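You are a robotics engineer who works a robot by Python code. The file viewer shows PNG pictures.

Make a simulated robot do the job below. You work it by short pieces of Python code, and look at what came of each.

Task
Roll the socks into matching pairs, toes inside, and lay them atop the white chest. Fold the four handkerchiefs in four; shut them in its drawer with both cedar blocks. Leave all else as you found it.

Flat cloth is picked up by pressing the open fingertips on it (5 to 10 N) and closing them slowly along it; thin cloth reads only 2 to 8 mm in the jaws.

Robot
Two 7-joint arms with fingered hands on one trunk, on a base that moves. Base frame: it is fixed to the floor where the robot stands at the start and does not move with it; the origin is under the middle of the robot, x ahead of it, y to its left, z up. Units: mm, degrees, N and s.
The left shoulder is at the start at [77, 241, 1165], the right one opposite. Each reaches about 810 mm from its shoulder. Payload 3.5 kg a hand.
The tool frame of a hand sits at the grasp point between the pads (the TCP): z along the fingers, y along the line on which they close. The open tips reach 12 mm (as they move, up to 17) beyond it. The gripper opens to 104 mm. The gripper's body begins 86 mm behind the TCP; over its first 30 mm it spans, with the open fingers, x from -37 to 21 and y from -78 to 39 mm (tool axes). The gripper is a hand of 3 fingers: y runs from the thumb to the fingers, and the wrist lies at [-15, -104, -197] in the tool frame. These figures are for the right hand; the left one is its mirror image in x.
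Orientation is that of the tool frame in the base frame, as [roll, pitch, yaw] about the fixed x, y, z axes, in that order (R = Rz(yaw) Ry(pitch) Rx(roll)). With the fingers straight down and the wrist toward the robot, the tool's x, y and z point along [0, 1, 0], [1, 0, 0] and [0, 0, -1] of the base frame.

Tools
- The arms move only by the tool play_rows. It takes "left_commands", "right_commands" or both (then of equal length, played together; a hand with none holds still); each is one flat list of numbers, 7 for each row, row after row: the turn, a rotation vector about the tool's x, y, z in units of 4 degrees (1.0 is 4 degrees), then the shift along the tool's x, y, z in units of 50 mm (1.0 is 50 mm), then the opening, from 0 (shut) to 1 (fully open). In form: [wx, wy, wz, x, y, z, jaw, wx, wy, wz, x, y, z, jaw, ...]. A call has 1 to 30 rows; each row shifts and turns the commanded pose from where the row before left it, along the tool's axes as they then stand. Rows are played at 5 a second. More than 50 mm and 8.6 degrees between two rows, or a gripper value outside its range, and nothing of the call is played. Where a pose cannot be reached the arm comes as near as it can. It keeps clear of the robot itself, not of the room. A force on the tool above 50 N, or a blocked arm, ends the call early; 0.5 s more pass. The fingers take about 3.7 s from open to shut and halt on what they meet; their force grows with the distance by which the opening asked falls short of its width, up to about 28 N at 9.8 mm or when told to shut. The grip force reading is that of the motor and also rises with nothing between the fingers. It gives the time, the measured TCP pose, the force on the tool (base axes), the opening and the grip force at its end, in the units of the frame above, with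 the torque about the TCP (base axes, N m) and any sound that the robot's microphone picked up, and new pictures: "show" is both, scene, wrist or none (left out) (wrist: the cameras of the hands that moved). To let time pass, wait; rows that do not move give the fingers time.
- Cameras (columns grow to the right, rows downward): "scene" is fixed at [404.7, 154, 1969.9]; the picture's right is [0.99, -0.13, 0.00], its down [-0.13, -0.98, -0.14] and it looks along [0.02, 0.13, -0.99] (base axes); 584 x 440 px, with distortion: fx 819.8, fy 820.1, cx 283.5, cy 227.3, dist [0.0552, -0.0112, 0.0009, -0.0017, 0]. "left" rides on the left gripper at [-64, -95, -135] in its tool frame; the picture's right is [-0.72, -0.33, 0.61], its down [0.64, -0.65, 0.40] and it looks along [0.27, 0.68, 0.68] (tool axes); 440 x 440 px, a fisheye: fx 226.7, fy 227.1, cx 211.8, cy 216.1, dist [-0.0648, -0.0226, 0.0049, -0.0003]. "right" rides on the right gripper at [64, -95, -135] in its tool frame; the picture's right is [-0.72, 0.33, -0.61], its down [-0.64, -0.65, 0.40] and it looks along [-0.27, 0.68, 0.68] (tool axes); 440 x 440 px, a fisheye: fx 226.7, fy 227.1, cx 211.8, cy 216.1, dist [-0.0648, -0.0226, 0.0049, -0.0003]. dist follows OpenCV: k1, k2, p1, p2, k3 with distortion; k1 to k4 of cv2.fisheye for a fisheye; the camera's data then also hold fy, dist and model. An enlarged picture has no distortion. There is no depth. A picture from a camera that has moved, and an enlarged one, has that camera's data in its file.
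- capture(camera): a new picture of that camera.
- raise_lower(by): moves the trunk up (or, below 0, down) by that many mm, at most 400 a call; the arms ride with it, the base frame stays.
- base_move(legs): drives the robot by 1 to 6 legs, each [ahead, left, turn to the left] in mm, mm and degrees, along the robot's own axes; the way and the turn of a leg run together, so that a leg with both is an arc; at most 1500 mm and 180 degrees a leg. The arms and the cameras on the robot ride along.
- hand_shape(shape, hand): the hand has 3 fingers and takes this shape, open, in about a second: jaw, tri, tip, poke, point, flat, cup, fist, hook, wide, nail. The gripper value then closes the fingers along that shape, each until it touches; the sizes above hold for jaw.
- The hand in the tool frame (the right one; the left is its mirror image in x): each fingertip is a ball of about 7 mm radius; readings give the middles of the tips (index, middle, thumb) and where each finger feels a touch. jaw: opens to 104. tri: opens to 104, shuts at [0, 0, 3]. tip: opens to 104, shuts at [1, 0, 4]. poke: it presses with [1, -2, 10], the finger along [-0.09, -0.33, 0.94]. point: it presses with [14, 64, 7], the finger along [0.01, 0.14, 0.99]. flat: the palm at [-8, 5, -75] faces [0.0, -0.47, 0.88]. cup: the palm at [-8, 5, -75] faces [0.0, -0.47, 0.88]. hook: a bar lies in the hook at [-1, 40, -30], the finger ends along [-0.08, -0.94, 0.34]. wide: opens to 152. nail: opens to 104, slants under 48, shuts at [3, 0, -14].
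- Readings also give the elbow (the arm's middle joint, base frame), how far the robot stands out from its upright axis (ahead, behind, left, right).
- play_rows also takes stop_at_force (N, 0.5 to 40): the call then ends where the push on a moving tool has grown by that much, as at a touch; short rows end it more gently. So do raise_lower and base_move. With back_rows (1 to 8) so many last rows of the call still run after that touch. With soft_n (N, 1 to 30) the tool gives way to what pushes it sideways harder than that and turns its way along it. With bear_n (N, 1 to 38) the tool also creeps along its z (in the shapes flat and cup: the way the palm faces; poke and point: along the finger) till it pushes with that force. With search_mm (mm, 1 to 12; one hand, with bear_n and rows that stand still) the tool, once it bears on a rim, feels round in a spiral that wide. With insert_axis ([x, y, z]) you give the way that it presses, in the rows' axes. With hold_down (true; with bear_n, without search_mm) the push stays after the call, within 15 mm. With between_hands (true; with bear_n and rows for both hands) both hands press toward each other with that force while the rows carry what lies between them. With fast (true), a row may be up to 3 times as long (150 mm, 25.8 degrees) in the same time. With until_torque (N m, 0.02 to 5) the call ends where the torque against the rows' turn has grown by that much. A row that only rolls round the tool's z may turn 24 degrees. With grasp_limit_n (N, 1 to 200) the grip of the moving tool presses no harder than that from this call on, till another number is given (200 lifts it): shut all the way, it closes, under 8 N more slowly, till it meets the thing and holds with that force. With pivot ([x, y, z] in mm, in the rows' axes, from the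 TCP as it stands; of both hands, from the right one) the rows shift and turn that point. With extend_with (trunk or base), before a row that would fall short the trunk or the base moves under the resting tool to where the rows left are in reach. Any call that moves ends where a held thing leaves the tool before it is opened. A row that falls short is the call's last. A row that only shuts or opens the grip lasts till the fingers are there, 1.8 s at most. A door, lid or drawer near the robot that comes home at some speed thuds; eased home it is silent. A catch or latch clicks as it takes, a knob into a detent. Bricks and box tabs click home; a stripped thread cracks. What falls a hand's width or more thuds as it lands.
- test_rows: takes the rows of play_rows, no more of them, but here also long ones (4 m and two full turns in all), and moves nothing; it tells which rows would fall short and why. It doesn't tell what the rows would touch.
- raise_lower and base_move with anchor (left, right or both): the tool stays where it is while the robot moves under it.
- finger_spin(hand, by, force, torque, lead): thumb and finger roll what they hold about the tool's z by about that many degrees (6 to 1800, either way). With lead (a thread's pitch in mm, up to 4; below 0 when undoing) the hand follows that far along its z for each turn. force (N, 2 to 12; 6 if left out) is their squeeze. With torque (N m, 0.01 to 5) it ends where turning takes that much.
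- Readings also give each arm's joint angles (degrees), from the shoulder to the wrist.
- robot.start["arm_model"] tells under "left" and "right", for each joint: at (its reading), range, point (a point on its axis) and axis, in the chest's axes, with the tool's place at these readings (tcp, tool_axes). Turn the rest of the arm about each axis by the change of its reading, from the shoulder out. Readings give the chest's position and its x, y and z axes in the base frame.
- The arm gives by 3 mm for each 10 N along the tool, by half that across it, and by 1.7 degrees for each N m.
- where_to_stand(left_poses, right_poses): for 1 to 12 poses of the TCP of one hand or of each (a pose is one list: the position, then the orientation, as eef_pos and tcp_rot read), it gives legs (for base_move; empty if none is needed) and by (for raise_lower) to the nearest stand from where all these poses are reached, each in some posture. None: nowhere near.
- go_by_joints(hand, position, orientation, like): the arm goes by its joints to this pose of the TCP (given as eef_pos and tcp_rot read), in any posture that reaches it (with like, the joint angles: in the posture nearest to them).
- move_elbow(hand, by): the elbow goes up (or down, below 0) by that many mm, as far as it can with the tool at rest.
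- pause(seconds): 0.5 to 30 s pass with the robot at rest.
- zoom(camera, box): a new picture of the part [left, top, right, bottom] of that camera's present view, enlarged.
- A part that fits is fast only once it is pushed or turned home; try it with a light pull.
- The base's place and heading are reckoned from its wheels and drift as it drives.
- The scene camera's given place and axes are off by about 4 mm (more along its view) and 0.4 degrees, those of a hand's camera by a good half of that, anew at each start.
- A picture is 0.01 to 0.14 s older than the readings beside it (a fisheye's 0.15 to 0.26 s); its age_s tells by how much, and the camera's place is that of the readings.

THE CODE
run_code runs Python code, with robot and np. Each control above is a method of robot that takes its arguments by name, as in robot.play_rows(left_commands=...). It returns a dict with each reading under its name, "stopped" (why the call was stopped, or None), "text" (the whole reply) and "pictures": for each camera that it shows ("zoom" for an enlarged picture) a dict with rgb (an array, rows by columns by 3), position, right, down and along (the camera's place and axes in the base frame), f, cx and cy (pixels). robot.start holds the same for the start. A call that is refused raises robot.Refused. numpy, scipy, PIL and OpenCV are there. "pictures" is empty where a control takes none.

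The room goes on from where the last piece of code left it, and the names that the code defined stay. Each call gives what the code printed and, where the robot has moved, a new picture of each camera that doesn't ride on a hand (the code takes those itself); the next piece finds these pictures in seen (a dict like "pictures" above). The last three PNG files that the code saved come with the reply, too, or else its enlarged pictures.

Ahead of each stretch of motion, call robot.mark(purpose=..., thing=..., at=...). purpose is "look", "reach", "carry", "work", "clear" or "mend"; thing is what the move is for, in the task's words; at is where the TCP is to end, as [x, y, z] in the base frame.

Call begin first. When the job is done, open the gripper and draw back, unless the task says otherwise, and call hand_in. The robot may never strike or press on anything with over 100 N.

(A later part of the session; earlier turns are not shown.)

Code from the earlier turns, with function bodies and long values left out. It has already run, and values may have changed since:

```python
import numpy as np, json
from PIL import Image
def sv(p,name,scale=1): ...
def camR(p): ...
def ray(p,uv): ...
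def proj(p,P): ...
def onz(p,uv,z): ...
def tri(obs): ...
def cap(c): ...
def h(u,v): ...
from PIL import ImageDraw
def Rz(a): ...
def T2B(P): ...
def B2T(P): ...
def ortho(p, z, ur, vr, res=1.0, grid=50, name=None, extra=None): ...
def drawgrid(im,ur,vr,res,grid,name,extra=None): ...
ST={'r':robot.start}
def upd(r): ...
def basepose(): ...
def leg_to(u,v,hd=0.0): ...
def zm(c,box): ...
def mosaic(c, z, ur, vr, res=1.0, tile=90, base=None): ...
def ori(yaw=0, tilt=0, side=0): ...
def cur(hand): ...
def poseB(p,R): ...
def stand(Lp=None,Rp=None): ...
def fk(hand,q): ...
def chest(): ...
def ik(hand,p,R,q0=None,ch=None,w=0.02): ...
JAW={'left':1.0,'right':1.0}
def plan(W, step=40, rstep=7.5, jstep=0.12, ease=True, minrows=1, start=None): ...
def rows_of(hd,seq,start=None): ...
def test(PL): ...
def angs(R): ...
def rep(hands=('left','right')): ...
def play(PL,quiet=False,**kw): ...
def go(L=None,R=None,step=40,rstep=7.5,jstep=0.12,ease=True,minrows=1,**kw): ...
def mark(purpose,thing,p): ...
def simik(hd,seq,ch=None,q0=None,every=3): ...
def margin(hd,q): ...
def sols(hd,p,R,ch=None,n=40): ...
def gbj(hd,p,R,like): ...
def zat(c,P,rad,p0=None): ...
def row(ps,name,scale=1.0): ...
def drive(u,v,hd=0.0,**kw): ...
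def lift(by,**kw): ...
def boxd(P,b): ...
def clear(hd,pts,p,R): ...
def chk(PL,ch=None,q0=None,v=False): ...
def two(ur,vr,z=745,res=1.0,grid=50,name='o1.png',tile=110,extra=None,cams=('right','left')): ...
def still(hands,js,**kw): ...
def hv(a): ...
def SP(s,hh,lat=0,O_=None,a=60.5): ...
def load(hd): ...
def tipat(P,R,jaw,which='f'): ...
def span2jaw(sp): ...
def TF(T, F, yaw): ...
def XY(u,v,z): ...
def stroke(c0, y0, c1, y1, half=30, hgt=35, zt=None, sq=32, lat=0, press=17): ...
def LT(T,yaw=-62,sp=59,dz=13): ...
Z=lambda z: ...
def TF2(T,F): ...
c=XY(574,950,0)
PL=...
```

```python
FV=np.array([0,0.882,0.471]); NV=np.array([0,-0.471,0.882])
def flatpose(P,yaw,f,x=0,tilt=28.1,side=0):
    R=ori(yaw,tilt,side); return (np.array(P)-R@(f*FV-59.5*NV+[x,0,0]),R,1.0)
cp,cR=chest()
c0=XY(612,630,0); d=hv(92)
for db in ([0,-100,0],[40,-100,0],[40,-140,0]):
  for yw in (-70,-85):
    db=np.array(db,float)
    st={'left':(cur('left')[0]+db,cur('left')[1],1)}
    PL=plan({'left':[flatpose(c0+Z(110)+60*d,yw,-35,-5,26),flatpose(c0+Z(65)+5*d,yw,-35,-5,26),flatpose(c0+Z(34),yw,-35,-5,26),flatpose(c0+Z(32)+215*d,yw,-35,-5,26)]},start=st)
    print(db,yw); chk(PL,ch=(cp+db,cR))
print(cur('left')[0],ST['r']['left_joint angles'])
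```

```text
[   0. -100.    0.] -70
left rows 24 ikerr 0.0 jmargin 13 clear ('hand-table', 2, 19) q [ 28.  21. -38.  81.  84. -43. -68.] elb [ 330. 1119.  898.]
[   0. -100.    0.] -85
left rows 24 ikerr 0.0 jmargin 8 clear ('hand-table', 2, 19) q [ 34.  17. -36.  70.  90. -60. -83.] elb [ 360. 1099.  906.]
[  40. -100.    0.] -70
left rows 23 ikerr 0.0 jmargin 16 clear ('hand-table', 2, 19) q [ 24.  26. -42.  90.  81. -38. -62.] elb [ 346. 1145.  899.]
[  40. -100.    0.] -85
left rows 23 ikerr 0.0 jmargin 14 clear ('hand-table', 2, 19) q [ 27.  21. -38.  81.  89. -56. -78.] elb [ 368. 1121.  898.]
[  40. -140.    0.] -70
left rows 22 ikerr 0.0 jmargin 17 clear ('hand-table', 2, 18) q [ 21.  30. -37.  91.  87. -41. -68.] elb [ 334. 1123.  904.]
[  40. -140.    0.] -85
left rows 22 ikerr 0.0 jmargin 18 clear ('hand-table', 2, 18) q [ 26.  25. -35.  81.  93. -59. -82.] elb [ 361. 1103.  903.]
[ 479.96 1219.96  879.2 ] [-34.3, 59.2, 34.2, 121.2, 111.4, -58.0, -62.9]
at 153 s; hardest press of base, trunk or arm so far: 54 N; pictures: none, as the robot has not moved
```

```python
mark('reach','yellow socks',flatpose(c0+Z(34),-82,-35,-5,26)[0])
drive(175,775,0,anchor='right'); rep()
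PL=plan({'left':[flatpose(c0+Z(110)+70*d,-78,-35,-5,26),flatpose(c0+Z(70)+5*d,-82,-35,-5,26),flatpose(c0+Z(34)-5*d,-82,-35,-5,26)],'right':[(XY(660,590,915),ori(55,-15),None),(XY(665,585,930),ori(55,-20),None),(XY(665,585,930),None,None)]},step=35)
chk(PL); print(test(PL))
```

```text
base [177.58 776.01] -0.09999999999999964 stopped None
left p [ 517.  1104.8  879.2] yaw/tilt/side [-60.4  17.8  -0.4] F [ 0.   0.1 -0.1] w 0.0 grip 0.1 tips [[-11.8, 96.5, -24.0], [10.3, 105.6, -18.8], [-40.3, 55.8, -47.0]] q [-34.3, 59.2, 34.2, 121.2, 111.4, -58.0, -62.9] elb [ 174. 1282. 1046.]
right p [638.8 602.2 864.6] yaw/tilt/side [ 60.2 -10.3   0.3] F [-0.   0.3  0.1] w 60.2 grip 0.1 tips [[5.9, 38.2, 3.6], [-12.4, 37.8, 4.0], [0.6, -38.2, 3.2]] q [51.3, 42.2, -44.5, 111.2, 65.3, -82.3, -9.6] elb [ 428.  345. 1002.]
t 156.0 stopped None []
left rows 19 ikerr 0.0 jmargin 16 clear ('hand-table', 4, 18) q [ 37.  -7. -49.  58.  74. -41. -69.] elb [411. 958. 911.]
right rows 19 ikerr 0.0 jmargin 16 clear ('fore-front', 62, 0) q [ 66.  37. -46. 103.  68. -99.  -4.] elb [ 477.  370. 1041.]
every row is in reach
left fingertips at the last pose, as now bent (base frame): [[453.0, 668.0, 780.0], [479.0, 666.0, 779.0], [409.0, 698.0, 782.0]]
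right fingertips at the last pose, as now bent (base frame): [[483.0, 780.0, 913.0], [500.0, 774.0, 913.0], [465.0, 710.0, 941.0]]
at 156 s; hardest press of base, trunk or arm so far: 54 N; pictures: scene
```

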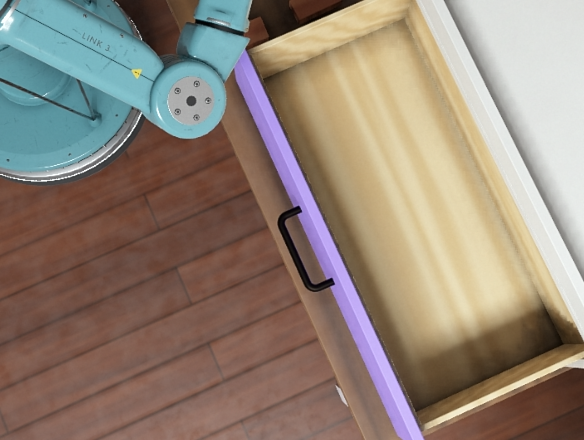

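```python
play(PL); load('left')
row([zat('right',XY(610,630,770),110),zat('left',XY(610,630,765),80)],'o2.png',1.4)
```

```text
left p [620.8 592.7 714.8] yaw/tilt/side [-82.   26.2   0. ] F [-0.   0.2  0.3] w 0.0 grip 0.1 tips [[-11.8, 96.5, -24.0], [10.3, 105.6, -18.8], [-40.3, 55.8, -47.0]] q [41.6, -3.4, -58.4, 58.1, 82.4, -34.7, -67.1] elb [426. 972. 919.]
right p [664.3 585.1 930. ] yaw/tilt/side [ 55.1 -19.8  -0.1] F [0.5 0.9 0.2] w 60.2 grip 0.1 tips [[5.9, 38.2, 3.6], [-12.4, 37.8, 4.0], [0.6, -38.2, 3.2]] q [65.6, 36.8, -45.9, 103.4, 68.1, -98.6, -3.9] elb [ 476.  369. 1040.]
t 160.1 stopped None []
left F tool [-0.  -0.1 -0.4] T tool [ 0.02  0.02 -0.02] y of load None x None
at 160 s; hardest press of base, trunk or arm so far: 54 N; pictures: scene, o2.png
```

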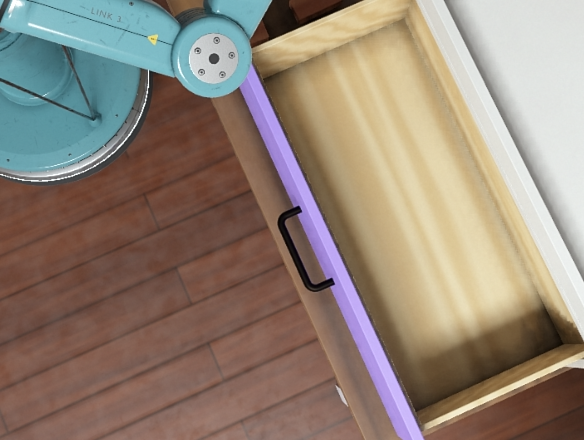

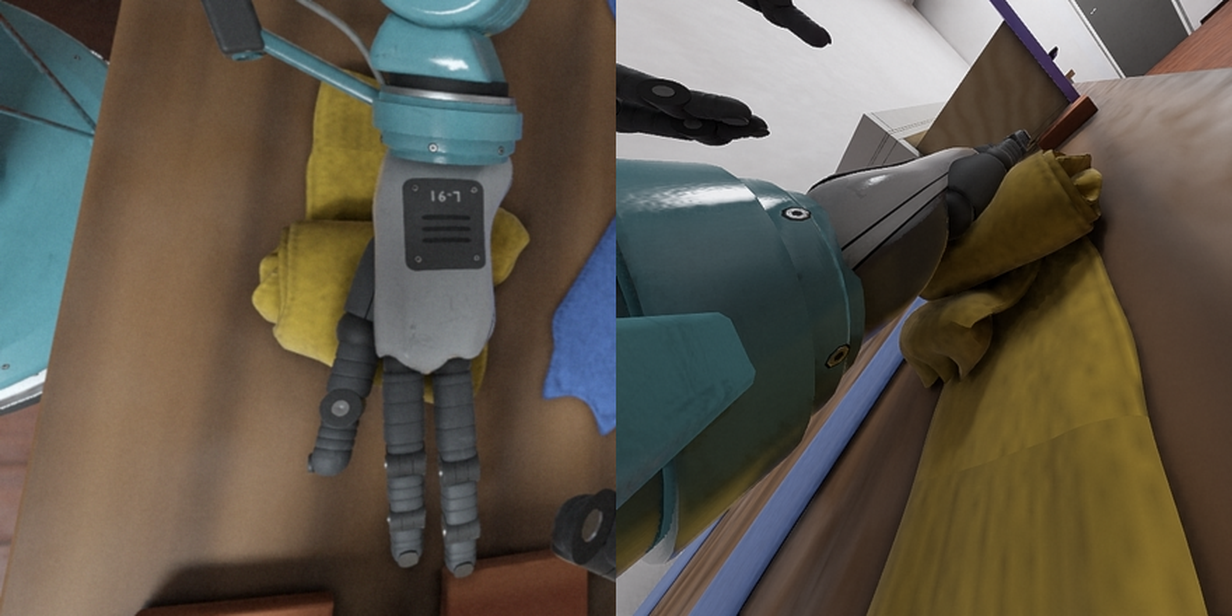

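```python
mark('work','yellow socks',flatpose(c0+Z(28)+200*d,-82,-35,-5,26)[0])
PL=plan({'left':[flatpose(c0+Z(27)+8*d,-82,-35,-5,26),flatpose(c0+Z(27)+100*d,-82,-35,-5,26)]},step=18); play(PL); load('left')
row([zat('right',XY(610,690,770),110),zat('left',XY(610,690,765),80)],'o1.png',1.4)
PL=plan({'left':[flatpose(c0+Z(27)+205*d,-82,-35,-5,26)]},step=18); play(PL); load('left')
row([zat('right',XY(610,740,770),110),zat('left',XY(610,740,765),80)],'o2.png',1.4)
```

```text
left p [618.7 698.3 709.4] yaw/tilt/side [-81.9  25.7   0.3] F [-0.2 -0.2  0.1] w 0.0 grip 0.1 tips [[-11.8, 96.5, -24.0], [10.3, 105.6, -18.8], [-42.2, 56.3, -47.1]] q [38.1, 14.4, -57.8, 74.1, 88.9, -37.5, -68.5] elb [ 412. 1066.  911.]
t 162.1 stopped None []
left F tool [-0.2  0.2 -0. ] T tool [-0.02  0.04 -0.03] y of load None x None
left p [614.2 803.7 708.6] yaw/tilt/side [-82.4  25.9  -0.4] F [ 0.2 -0.6  0.6] w 0.0 grip 0.1 tips [[-11.8, 96.5, -24.0], [10.3, 105.6, -18.8], [-40.8, 57.3, -47.2]] q [32.8, 27.4, -49.8, 80.6, 98.9, -45.3, -78.2] elb [ 382. 1134.  917.]
t 164.0 stopped None []
left F tool [ 0.2  0.8 -0.3] T tool [ 0.08 -0.01 -0.  ] y of load None x None
at 164 s; hardest press of base, trunk or arm so far: 54 N; pictures: scene, o1.png, o2.png
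```

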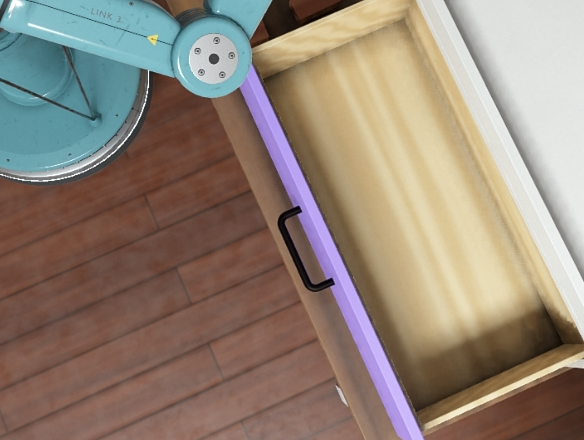

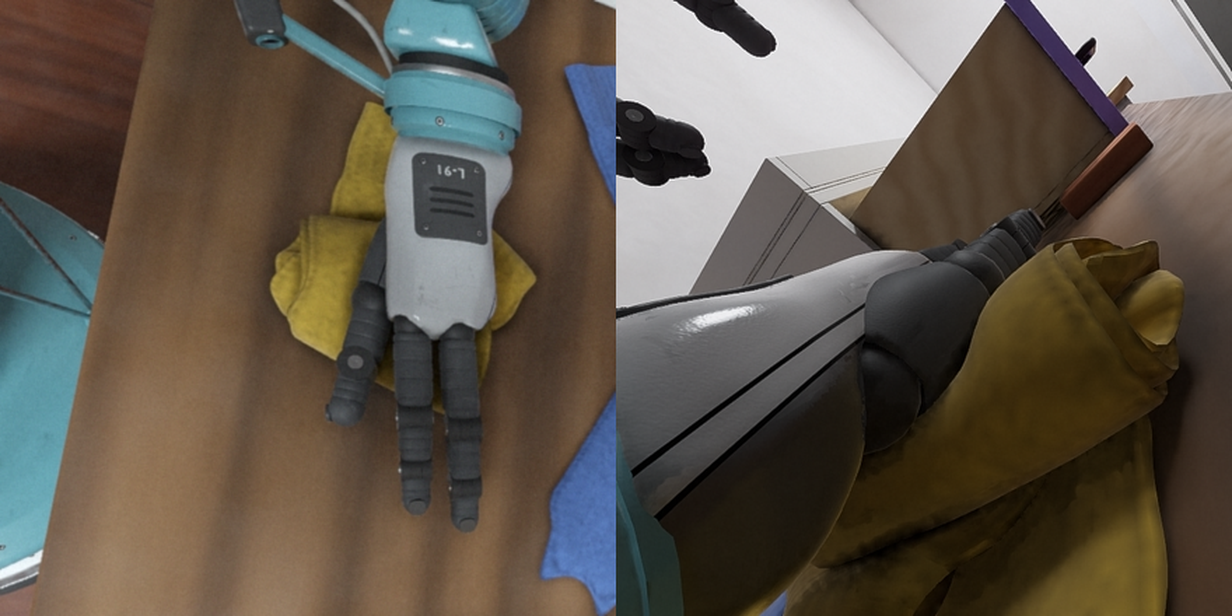

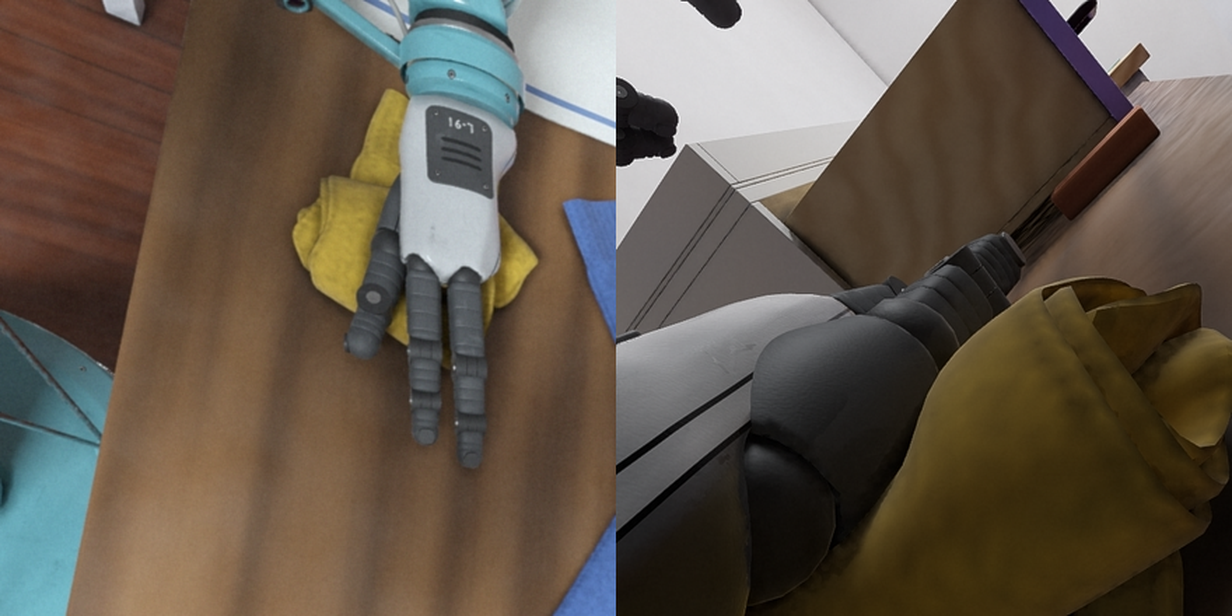

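```python
p,R=cur('left')
mark('clear','yellow socks',XY(590,850,850))
PL=plan({'left':[(p+[0,0,45],None,None),(XY(580,850,840),ori(-30,10),None)],'right':[(XY(660,600,925),None,None),(XY(640,660,900),ori(60,-10),None)]},step=30); chk(PL); play(PL)
r=upd(robot.hand_shape(shape='wide',hand='left')); JAW['left']=1.0; rep(['left'])
two((490,730),(740,980),z=765,res=0.4,grid=20)
row([zat('right',XY(600,850,765),100),zat('left',XY(600,850,765),100)],'o2.png',1.4)
```

```text
left rows 11 ikerr 0.0 jmargin 9 clear ('hand-table', 16, 0) q [ 16.  24. -37. 135.  11. -79.  20.] elb [ 309. 1122.  887.]
right rows 11 ikerr 0.0 jmargin 17 clear ('fore-front', 63, 10) q [ 58.  33. -47. 112.  63. -88.  -1.] elb [ 465.  385. 1005.]
left p [579.  850.4 839.1] yaw/tilt/side [-29.6  10.1  -0.3] F [0.4 0.2 0.2] w 0.0 grip 0.1 tips [[-11.8, 96.5, -24.0], [10.3, 105.6, -18.8], [-41.0, 57.4, -47.5]] q [19.3, 28.6, -41.0, 135.5, 11.5, -77.1, 26.0] elb [ 323. 1142.  899.]
right p [640.1 659.8 900. ] yaw/tilt/side [ 59.9 -10.4   0.2] F [0.2 0.4 0.2] w 60.2 grip 0.1 tips [[5.9, 38.2, 3.6], [-12.4, 37.8, 4.0], [0.6, -38.2, 3.2]] q [58.2, 33.0, -47.5, 111.4, 62.6, -88.8, -0.8] elb [ 466.  387. 1006.]
t 166.6 stopped None []
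left p [579.2 850.1 839.1] yaw/tilt/side [-29.8  10.1  -0.2] F [0.3 0.3 0.1] w 127.7 grip 0.1 tips [[-6.1, 82.8, -14.8], [11.1, 83.6, -13.8], [-12.9, -74.2, -7.9]] q [19.4, 28.6, -41.0, 135.4, 11.6, -77.1, 25.8] elb [ 323. 1142.  899.]
t 167.5 stopped None []
at 168 s; hardest press of base, trunk or arm so far: 54 N; pictures: scene, o1.png, o2.png
```

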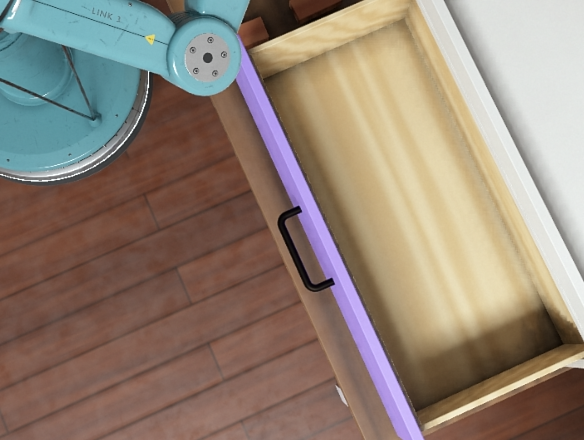

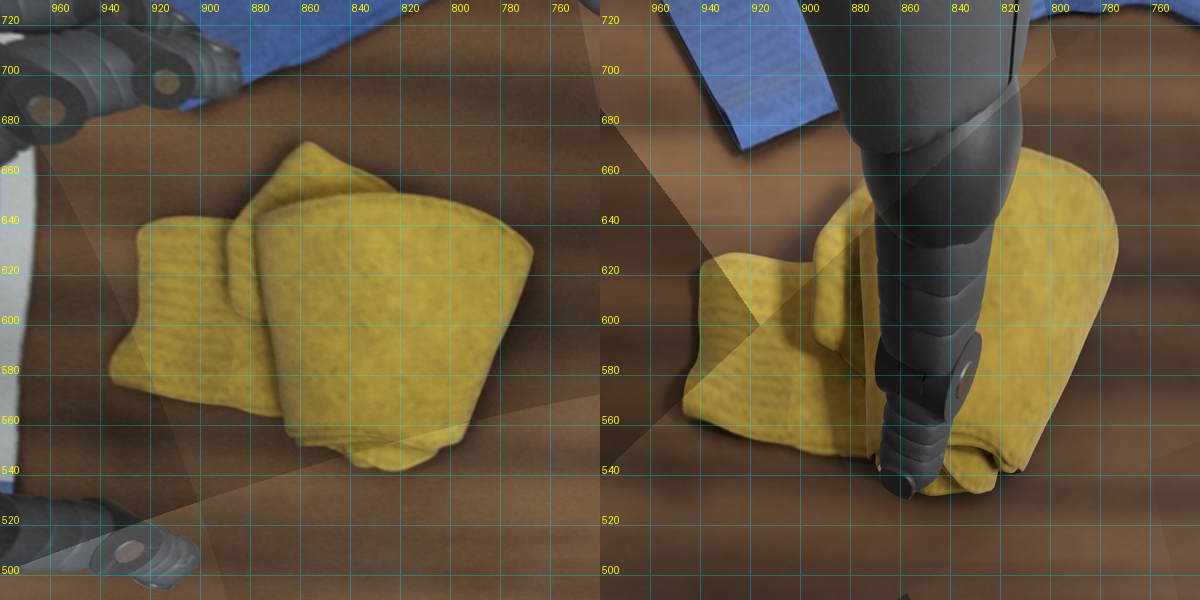

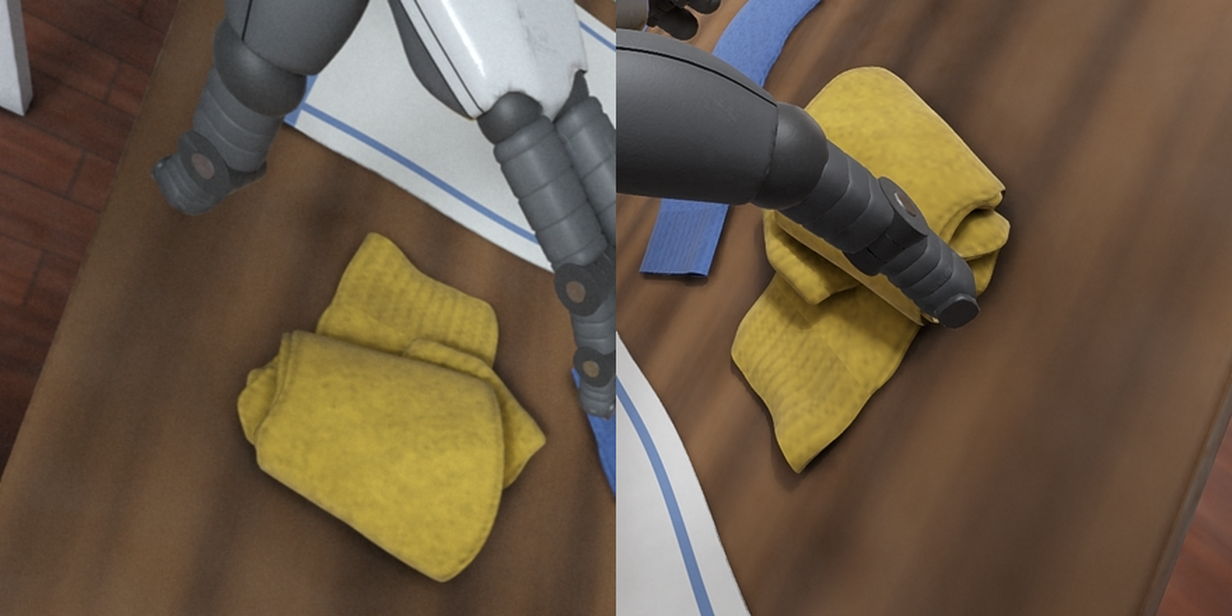

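```python
c=XY(597,834,0); d=hv(90)
W1=[(c+Z(75)-25*d,ori(-5,0,40),1.0),(c+Z(22),ori(0,0,55),1.0)]
W2=[(c+Z(36)+14*d,ori(0,0,25),None),(c+Z(45)+36*d,ori(0,0,-8),None),(c+Z(42)+60*d,ori(0,0,-42),None),(c+Z(32)+82*d,ori(0,0,-73),None)]
PL=plan({'left':W1,'right':[(XY(650,600,910),None,None),(XY(660,560,915),ori(55,-12),None)]},step=25); q=chk(PL); print(test(PL))
PL2=plan({'left':W2},start={'left':W1[-1]},step=15); chk(PL2,q0=q,v=True)
```

```text
left rows 11 ikerr 0.0 jmargin 2 clear ('cam-table', 19, 10) q [  30.  -11.  -64.   76.  -49. -112.   29.] elb [367. 931. 896.]
right rows 11 ikerr 0.0 jmargin 26 clear ('fore-front', 64, 0) q [ 57.  45. -40. 108.  70. -89.  -8.] elb [ 437.  333. 1029.]
every row is in reach
left fingertips at the last pose, as now bent (base frame): [[427.0, 975.0, 767.0], [425.0, 985.0, 781.0], [271.0, 934.0, 765.0]]
right fingertips at the last pose, as now bent (base frame): [[486.0, 757.0, 903.0], [503.0, 751.0, 903.0], [467.0, 684.0, 920.0]]
left 0 [597. 836. 766.] [  29.   -9.  -62.   81.  -47. -111.   29.] [364. 940. 892.] ('cam-table', 32) 0.0
left 1 [597. 838. 769.] [  28.   -7.  -61.   86.  -46. -110.   29.] [360. 951. 888.] ('cam-table', 46) 0.0
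left 2 [597. 840. 771.] [  26.   -5.  -59.   92.  -43. -109.   30.] [355. 962. 884.] ('hand-table', 57) 0.0
left 3 [597. 843. 774.] [  24.   -3.  -56.   98.  -40. -107.   30.] [348. 974. 880.] ('hand-table', 66) 0.0
left 4 [597. 846. 777.] [  23.   -1.  -53.  104.  -36. -105.   31.] [340. 986. 876.] ('hand-table', 75) 0.0
left 5 [597. 850. 779.] [  20.    1.  -49.  110.  -32. -102.   31.] [331. 999. 872.] ('hand-table', 82) 0.0
left 6 [597. 855. 782.] [ 18.   4. -45. 115. -26. -99.  32.] [ 320. 1013.  869.] ('hand-table', 89) 0.0
left 7 [597. 860. 785.] [ 15.   6. -40. 120. -20. -95.  33.] [ 307. 1027.  867.] ('hand-table', 94) 0.0
left 8 [597. 865. 786.] [ 12.   8. -34. 123. -12. -90.  34.] [ 293. 1042.  865.] ('hand-table', 96) 0.0
left 9 [597. 871. 787.] [  9.  11. -29. 125.  -3. -84.  34.] [ 279. 1056.  865.] ('hand-table', 96) 0.0
left 10 [597. 876. 787.] [  6.  13. -23. 126.   6. -78.  34.] [ 264. 1071.  867.] ('hand-table', 92) 0.0
left 11 [597. 882. 786.] [  3.  15. -18. 126.  16. -71.  34.] [ 250. 1085.  870.] ('hand-table', 87) 0.0
left 12 [597. 887. 785.] [  1.  17. -13. 124.  27. -64.  32.] [ 238. 1097.  873.] ('hand-table', 80) 0.0
left 13 [597. 892. 784.] [ -1.  19. -10. 121.  37. -58.  29.] [ 229. 1108.  878.] ('hand-table', 72) 0.0
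left 14 [597. 897. 783.] [ -3.  21.  -7. 117.  49. -52.  24.] [ 222. 1117.  881.] ('hand-table', 62) 0.0
left 15 [597. 902. 782.] [ -4.  21.  -5. 113.  60. -48.  18.] [ 218. 1121.  883.] ('hand-table', 52) 0.0
left 16 [597. 906. 780.] [ -4.  21.  -4. 109.  71. -47.  10.] [ 216. 1120.  883.] ('hand-table', 42) 0.0
left 17 [597. 910. 778.] [ -4.  19.  -1. 104.  81. -47.   3.] [ 215. 1114.  881.] ('hand-table', 31) 0.0
left 18 [597. 913. 776.] [ -4.  18.   1. 100.  88. -49.  -3.] [ 216. 1106.  878.] ('hand-table', 22) 0.0
left 19 [597. 916. 774.] [ -3.  16.   2.  96.  94. -52.  -8.] [ 219. 1099.  876.] ('hand-table', 13) 0.0
left rows 20 ikerr 0.0 jmargin 4 clear ('hand-table', 13, 19) q [ -3.  16.   2.  96.  94. -52.  -8.] elb [ 219. 1099.  876.]
at 168 s; hardest press of base, trunk or arm so far: 54 N; pictures: scene
```

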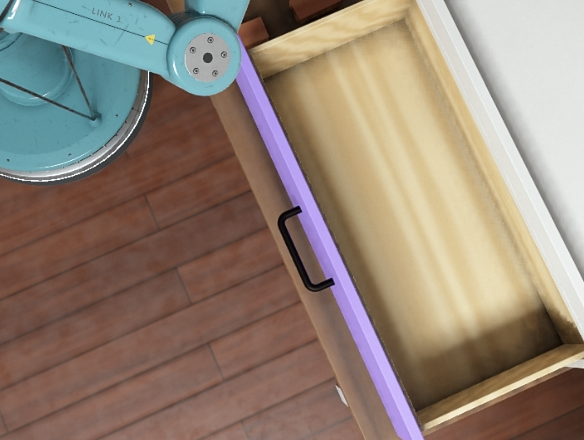

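```python
mark('reach','yellow socks',W1[-1][0])
play(PL); load('left')
row([zat('right',c+Z(22),110),zat('left',c+Z(22),90)],'o1.png',1.4)
if not ST['r']['stopped']:
    still(['left'],list(np.linspace(1,0.42,7)[1:])+[0.42]); load('left')
    row([zat('right',c+Z(22),110),zat('left',c+Z(22),90)],'o2.png',1.4)
```

```text
left p [597.6 834.5 764. ] yaw/tilt/side [ 0.2  0.4 55.2] F [-0.1  0.8 -0.8] w 151.9 grip 0.0 tips [[-5.8, 82.1, -14.2], [11.3, 83.4, -11.9], [-0.3, -83.7, -14.9]] q [34.1, -9.0, -69.8, 75.8, -41.2, -115.2, 33.1] elb [386. 940. 902.]
right p [659.5 560.1 915.2] yaw/tilt/side [ 55.2 -11.6   0.1] F [-0.1  0.7 -0.2] w 60.2 grip 0.1 tips [[5.9, 38.2, 3.6], [-12.4, 37.8, 4.0], [0.6, -38.2, 3.2]] q [57.1, 45.1, -40.0, 108.6, 70.7, -88.5, -8.6] elb [ 437.  333. 1029.]
t 170.3 stopped None []
left F tool [-0.2 -0.1  1.1] T tool [-0.14  0.04 -0.01] y of load -128.4 x -35.4
left p [597.6 834.3 764. ] yaw/tilt/side [-0.1  0.2 55. ] F [ 0.6  0.8 -0.7] w 20.3 grip 3.1 tips [[-6.4, 12.7, 2.7], [11.1, 15.4, 2.2], [-1.3, -12.1, 1.0]] q [34.0, -9.0, -69.7, 76.0, -41.1, -115.2, 33.1] elb [386. 940. 902.]
t 174.2 stopped None []
left F tool [-0.1  0.6  1. ] T tool [-0.07  0.1  -0.03] y of load -65.1 x -95.5
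at 174 s; hardest press of base, trunk or arm so far: 54 N; pictures: scene, o1.png, o2.png
```

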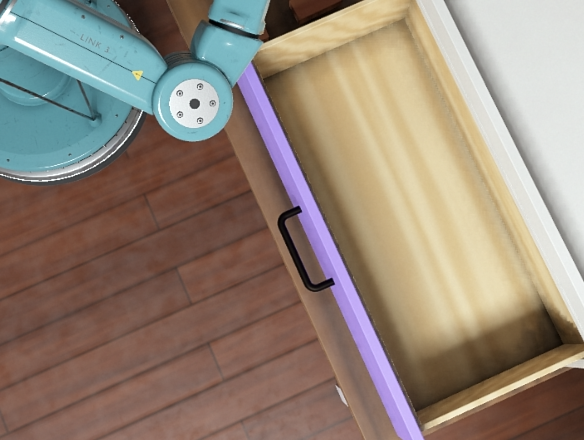

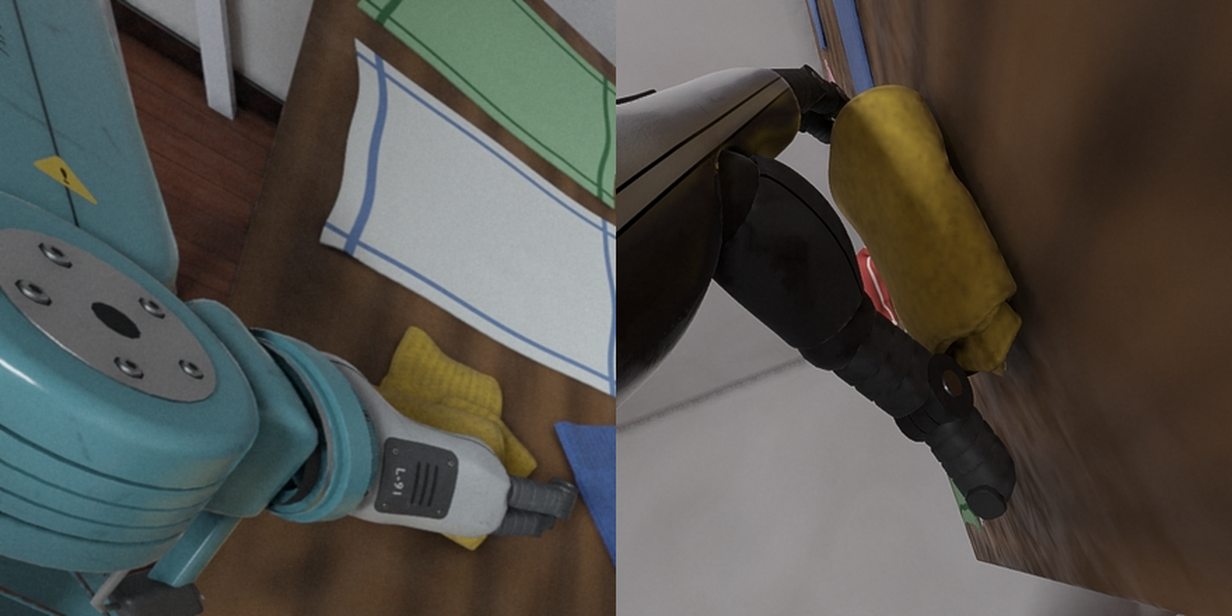

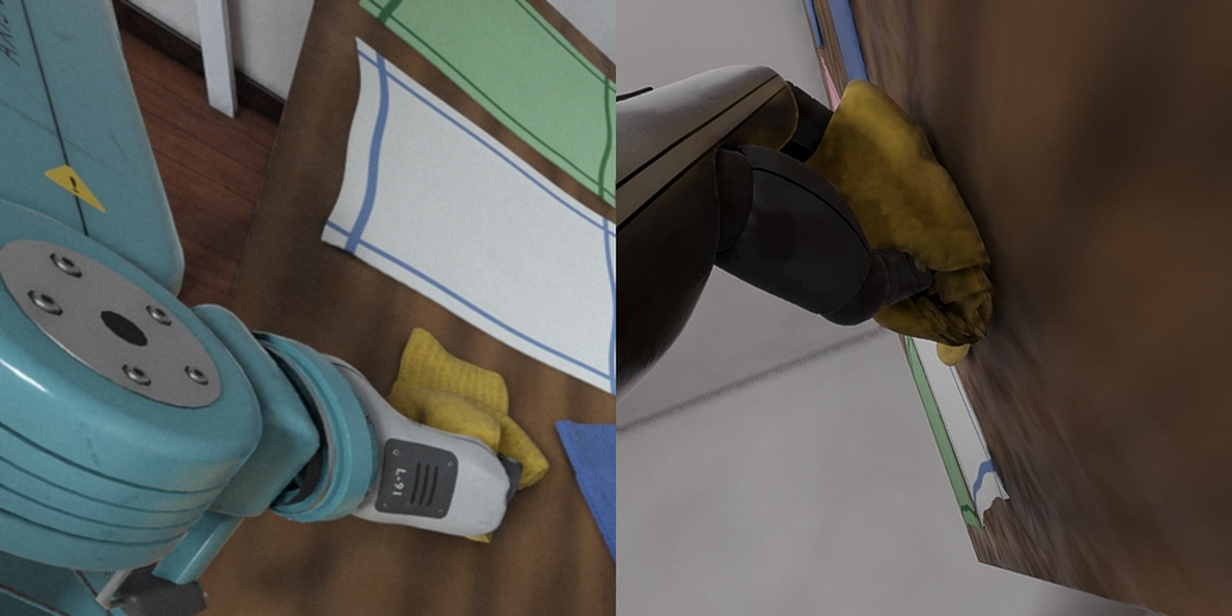

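```python
r=upd(robot.pause(seconds=0.8)); rep(['left'])
row([zat('right',c+Z(22),110),zat('left',c+Z(22),90)],'o2.png',1.4)
```

```text
left p [597.5 834.2 764. ] yaw/tilt/side [-0.1  0.2 55. ] F [ 0.1  0.5 -0.5] w 19.2 grip 0.3 tips [[-5.6, 13.9, 4.0], [10.2, 15.3, 3.6], [0.1, -17.3, 1.8]] q [34.0, -9.0, -69.7, 76.0, -41.1, -115.2, 33.1] elb [386. 940. 901.]
t 175.4 stopped None []
at 175 s; hardest press of base, trunk or arm so far: 54 N; pictures: scene, o2.png
```

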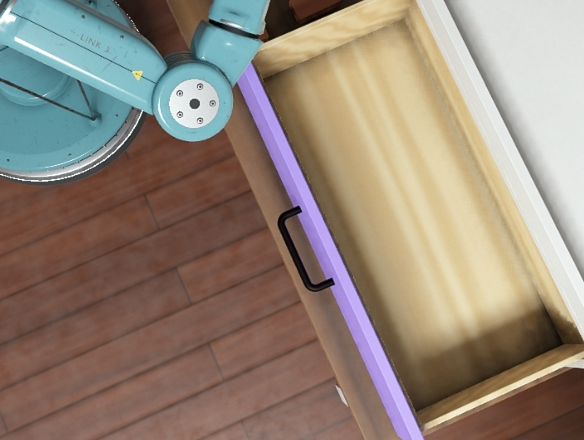

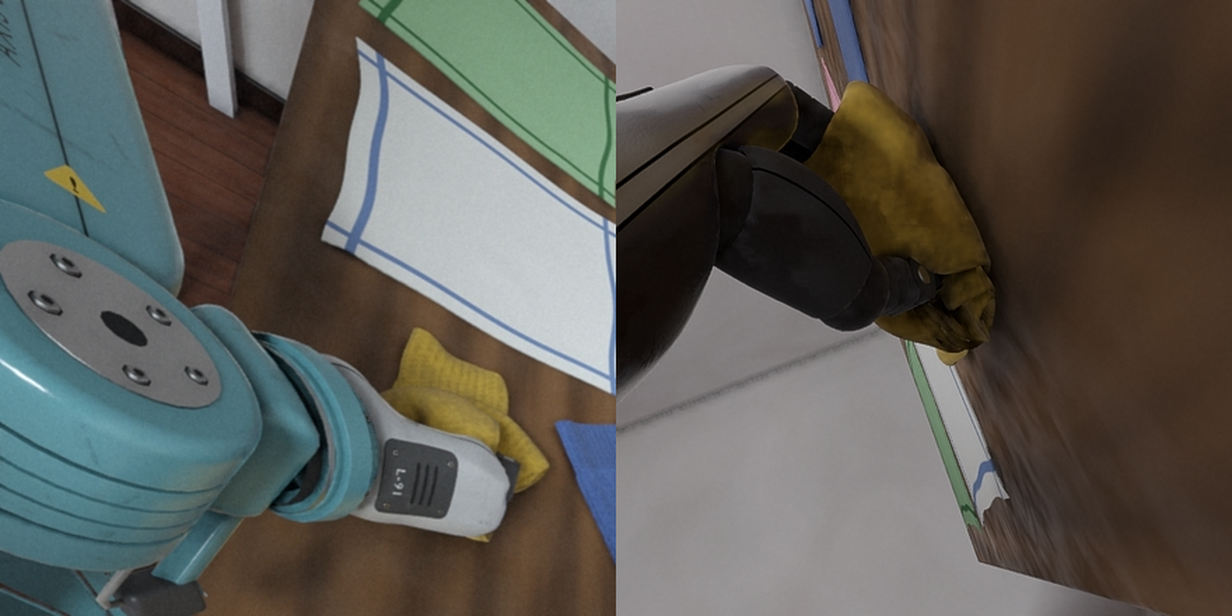

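```python
mark('work','yellow socks',W2[-1][0])
W2=[(c+Z(38)+14*d,ori(0,0,25),None),(c+Z(50)+38*d,ori(0,0,-8),None),(c+Z(46)+66*d,ori(0,0,-42),None),(c+Z(36)+88*d,ori(0,0,-72),None)]
PL=plan({'left':W2},step=15); play(PL); load('left')
row([zat('right',c+Z(22)+70*d,110),zat('left',c+Z(22)+70*d,90)],'o2.png',1.4)
```

```text
left p [596.7 922.2 778.5] yaw/tilt/side [ -0.1   0.6 -71.8] F [-0.7  0.1 -1.7] w 16.8 grip 0.7 tips [[-6.0, 15.4, 4.7], [10.2, 15.3, 3.6], [0.2, -17.6, 3.4]] q [-2.4, 32.8, -13.2, 97.7, 110.7, -34.6, -11.5] elb [ 229. 1172.  907.]
t 179.9 stopped None []
left F tool [ 1.6 -0.7  0.4] T tool [-0.18 -0.23  0.12] y of load None x None
at 180 s; hardest press of base, trunk or arm so far: 54 N; pictures: scene, o2.png
```

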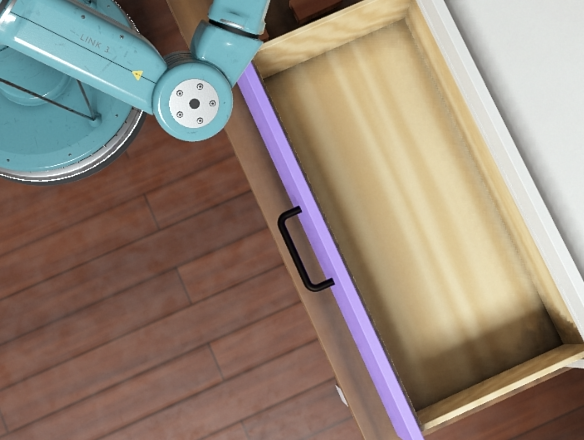

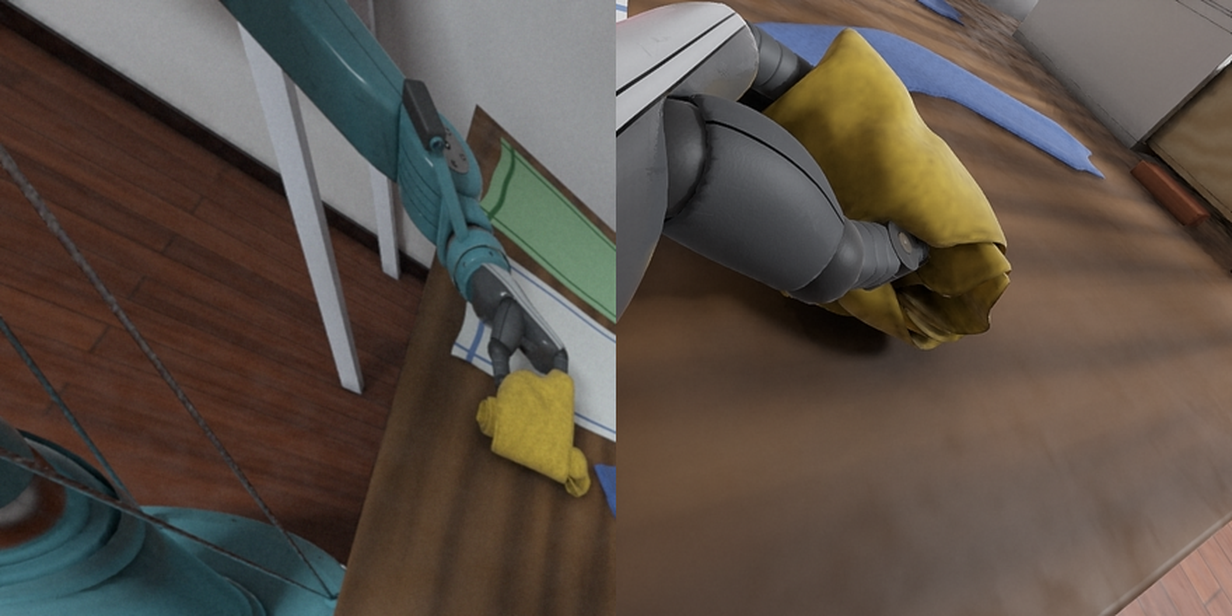

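```python
mark('clear','yellow socks',XY(590,1010,870))
PL=plan({'left':[(c+Z(25)+98*d,ori(0,0,-72),None),(c+Z(25)+98*d,None,0.9),(c+Z(55)+135*d,ori(0,0,-62),1.0),(XY(580,1030,865),ori(-25,0,-20),1.0)]},step=25,jstep=0.05); chk(PL); play(PL); load('left')
two((490,730),(800,1040),z=765,res=0.4,grid=20)
row([zat('right',c+Z(22)+80*d,100),zat('left',c+Z(22)+80*d,90)],'o2.png',1.4)
```

```text
left rows 22 ikerr 0.0 jmargin 19 clear ('hand-table', 8, 0) q [ 10.  71. -15. 125.  77. -50.  15.] elb [ 283. 1296. 1058.]
left p [ 580.5 1030.2  863.8] yaw/tilt/side [-24.9  -0.  -20.3] F [ 0.4 -0.2 -0.5] w 151.5 grip 0.0 tips [[-6.2, 81.7, -15.0], [12.7, 82.8, -14.0], [0.0, -82.6, -15.1]] q [11.5, 72.2, -17.6, 124.3, 77.4, -47.6, 15.5] elb [ 285. 1299. 1065.]
t 188.5 stopped None []
left F tool [0.1 0.4 0.5] T tool [-0.02  0.   -0.  ] y of load None x None
at 189 s; hardest press of base, trunk or arm so far: 54 N; pictures: scene, o1.png, o2.png
```

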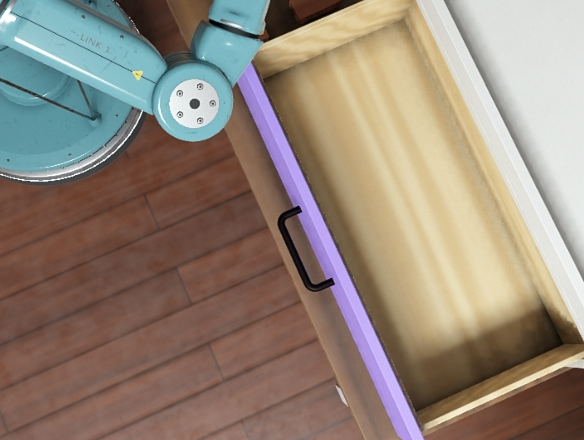

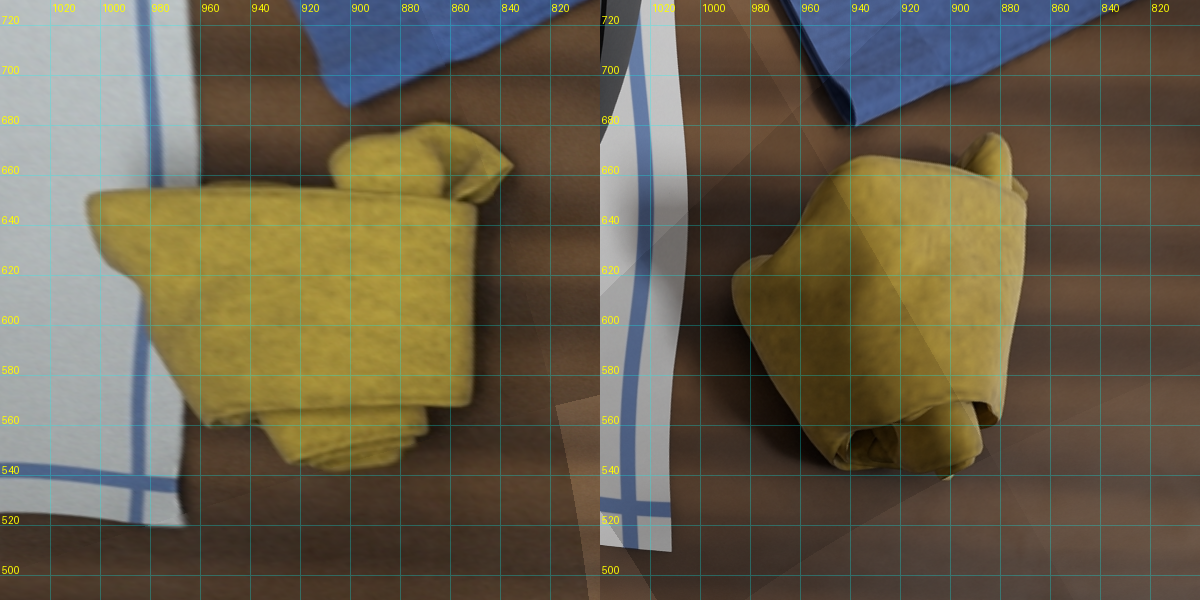

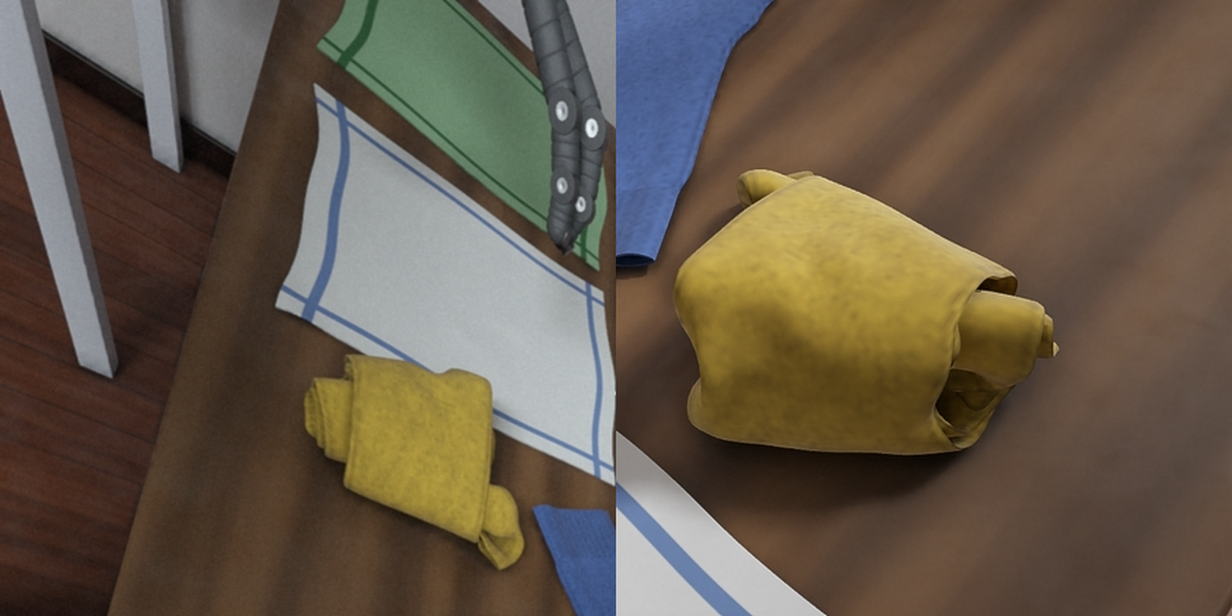

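```python
b=basepose(); bT=B2T([b[0],b[1],0]); print(bT)
ims=[]
for cname in ('right','left'):
    p=cap(cname); I=Image.fromarray(p['rgb']).resize((880,880),Image.LANCZOS); D=ImageDraw.Draw(I)
    for z,col in ((745,'red'),(845,'yellow'),(945,'cyan')):
        for rad in (100,150):
            a=np.radians(np.arange(-90,91,10)); P=bT+np.stack([rad*np.cos(a),rad*np.sin(a),np.full(len(a),z)],1)
            uv=proj(p,T2B(P))*2+0.5; 
            for q1,q2 in zip(uv[:-1],uv[1:]):
                if q1[0]>-1e3 and q2[0]>-1e3: D.line([tuple(q1),tuple(q2)],fill=col)
    ims.append(np.array(I))
Image.fromarray(np.hstack(ims)).save('o1.png')
```

```text
[177.55 775.92   0.  ]
at 189 s; hardest press of base, trunk or arm so far: 54 N; pictures: o1.png
```

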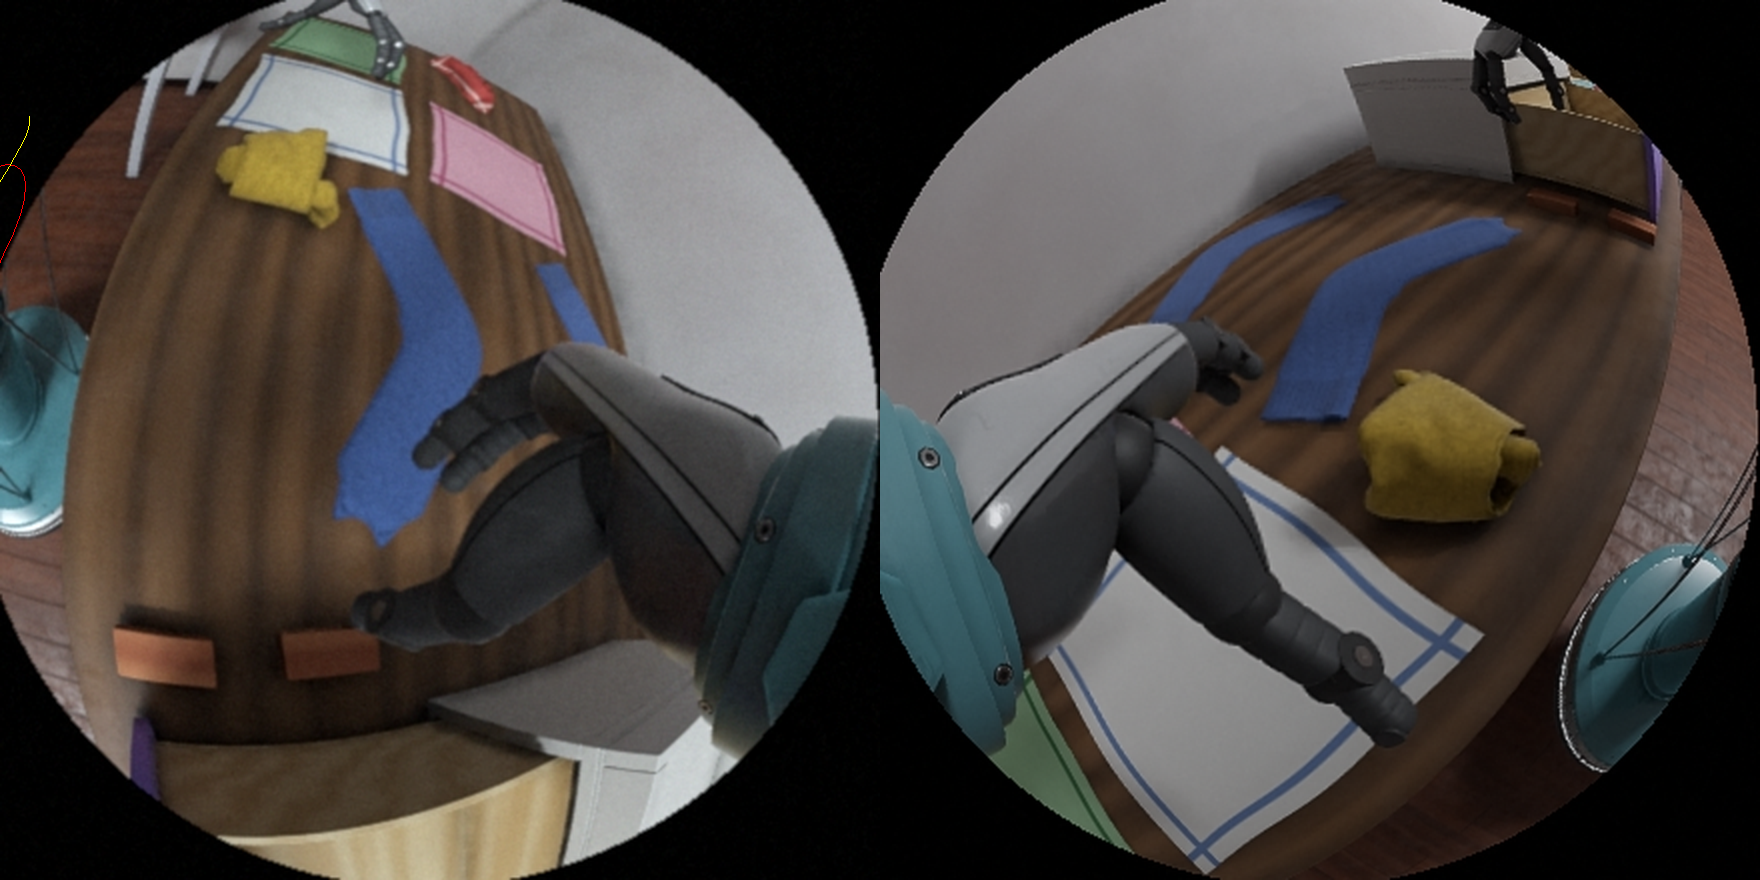

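```python
c=XY(596,924,0)
mark('reach','yellow socks',c+Z(20))
PL=plan({'right':[(XY(620,800,885),ori(85,0),0.9),(c+Z(85),ori(97,0),1.0)],'left':[(XY(590,1080,890),ori(-40,0,-10),None),(XY(610,1130,900),ori(-50,0,0),None)]},step=35); chk(PL); play(PL)
r=upd(robot.hand_shape(shape='jaw',hand='left')); JAW['left']=1.0
ims=[]
for cname in ('right',):
    p=cap(cname); I=Image.fromarray(p['rgb']).resize((880,880),Image.LANCZOS); D=ImageDraw.Draw(I)
    for z,col in ((745,'red'),(845,'yellow'),(945,'cyan')):
        for rad in (100,150):
            a=np.radians(np.arange(-90,91,10)); P=bT+np.stack([rad*np.cos(a),rad*np.sin(a),np.full(len(a),z)],1)
            uv=proj(p,T2B(P))*2+0.5; 
            for q1,q2 in zip(uv[:-1],uv[1:]):
                if q1[0]>-1e3 and q2[0]>-1e3: D.line([tuple(q1),tuple(q2)],fill=col)
    I.save('o2.png')
two((490,730),(800,1040),z=770,res=0.4,grid=20)
```

```text
right rows 13 ikerr 0.0 jmargin 19 clear ('fore-front', 40, 6) q [ 59.  -4. -63.  77.  62. -72. -33.] elb [491. 580. 981.]
left rows 13 ikerr 0.0 jmargin 20 clear ('hand-table', 171, 0) q [ 16.  79. -12. 113.  96. -57. -31.] elb [ 289. 1309. 1105.]
right p [597.1 924.1 825.8] yaw/tilt/side [96.9 -0.2  0. ] F [-0.   0.6  0.2] w 100.8 grip 0.1 tips [[6.8, 55.6, 4.5], [-11.6, 59.4, 3.6], [-0.4, -59.6, 1.0]] q [61.7, -3.0, -67.1, 76.5, 65.5, -68.8, -31.3] elb [499. 575. 991.]
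left p [ 610.4 1129.6  900.4] yaw/tilt/side [-50.4  -0.2   0.1] F [ 0.  -0.3  0.5] w 151.5 grip 0.1 tips [[-6.2, 81.7, -15.0], [12.7, 82.8, -14.0], [0.0, -82.6, -15.1]] q [17.3, 78.7, -12.8, 112.5, 95.9, -57.5, -31.3] elb [ 291. 1308. 1104.]
t 191.5 stopped None []
at 195 s; hardest press of base, trunk or arm so far: 54 N; pictures: scene, o2.png, o1.png
```

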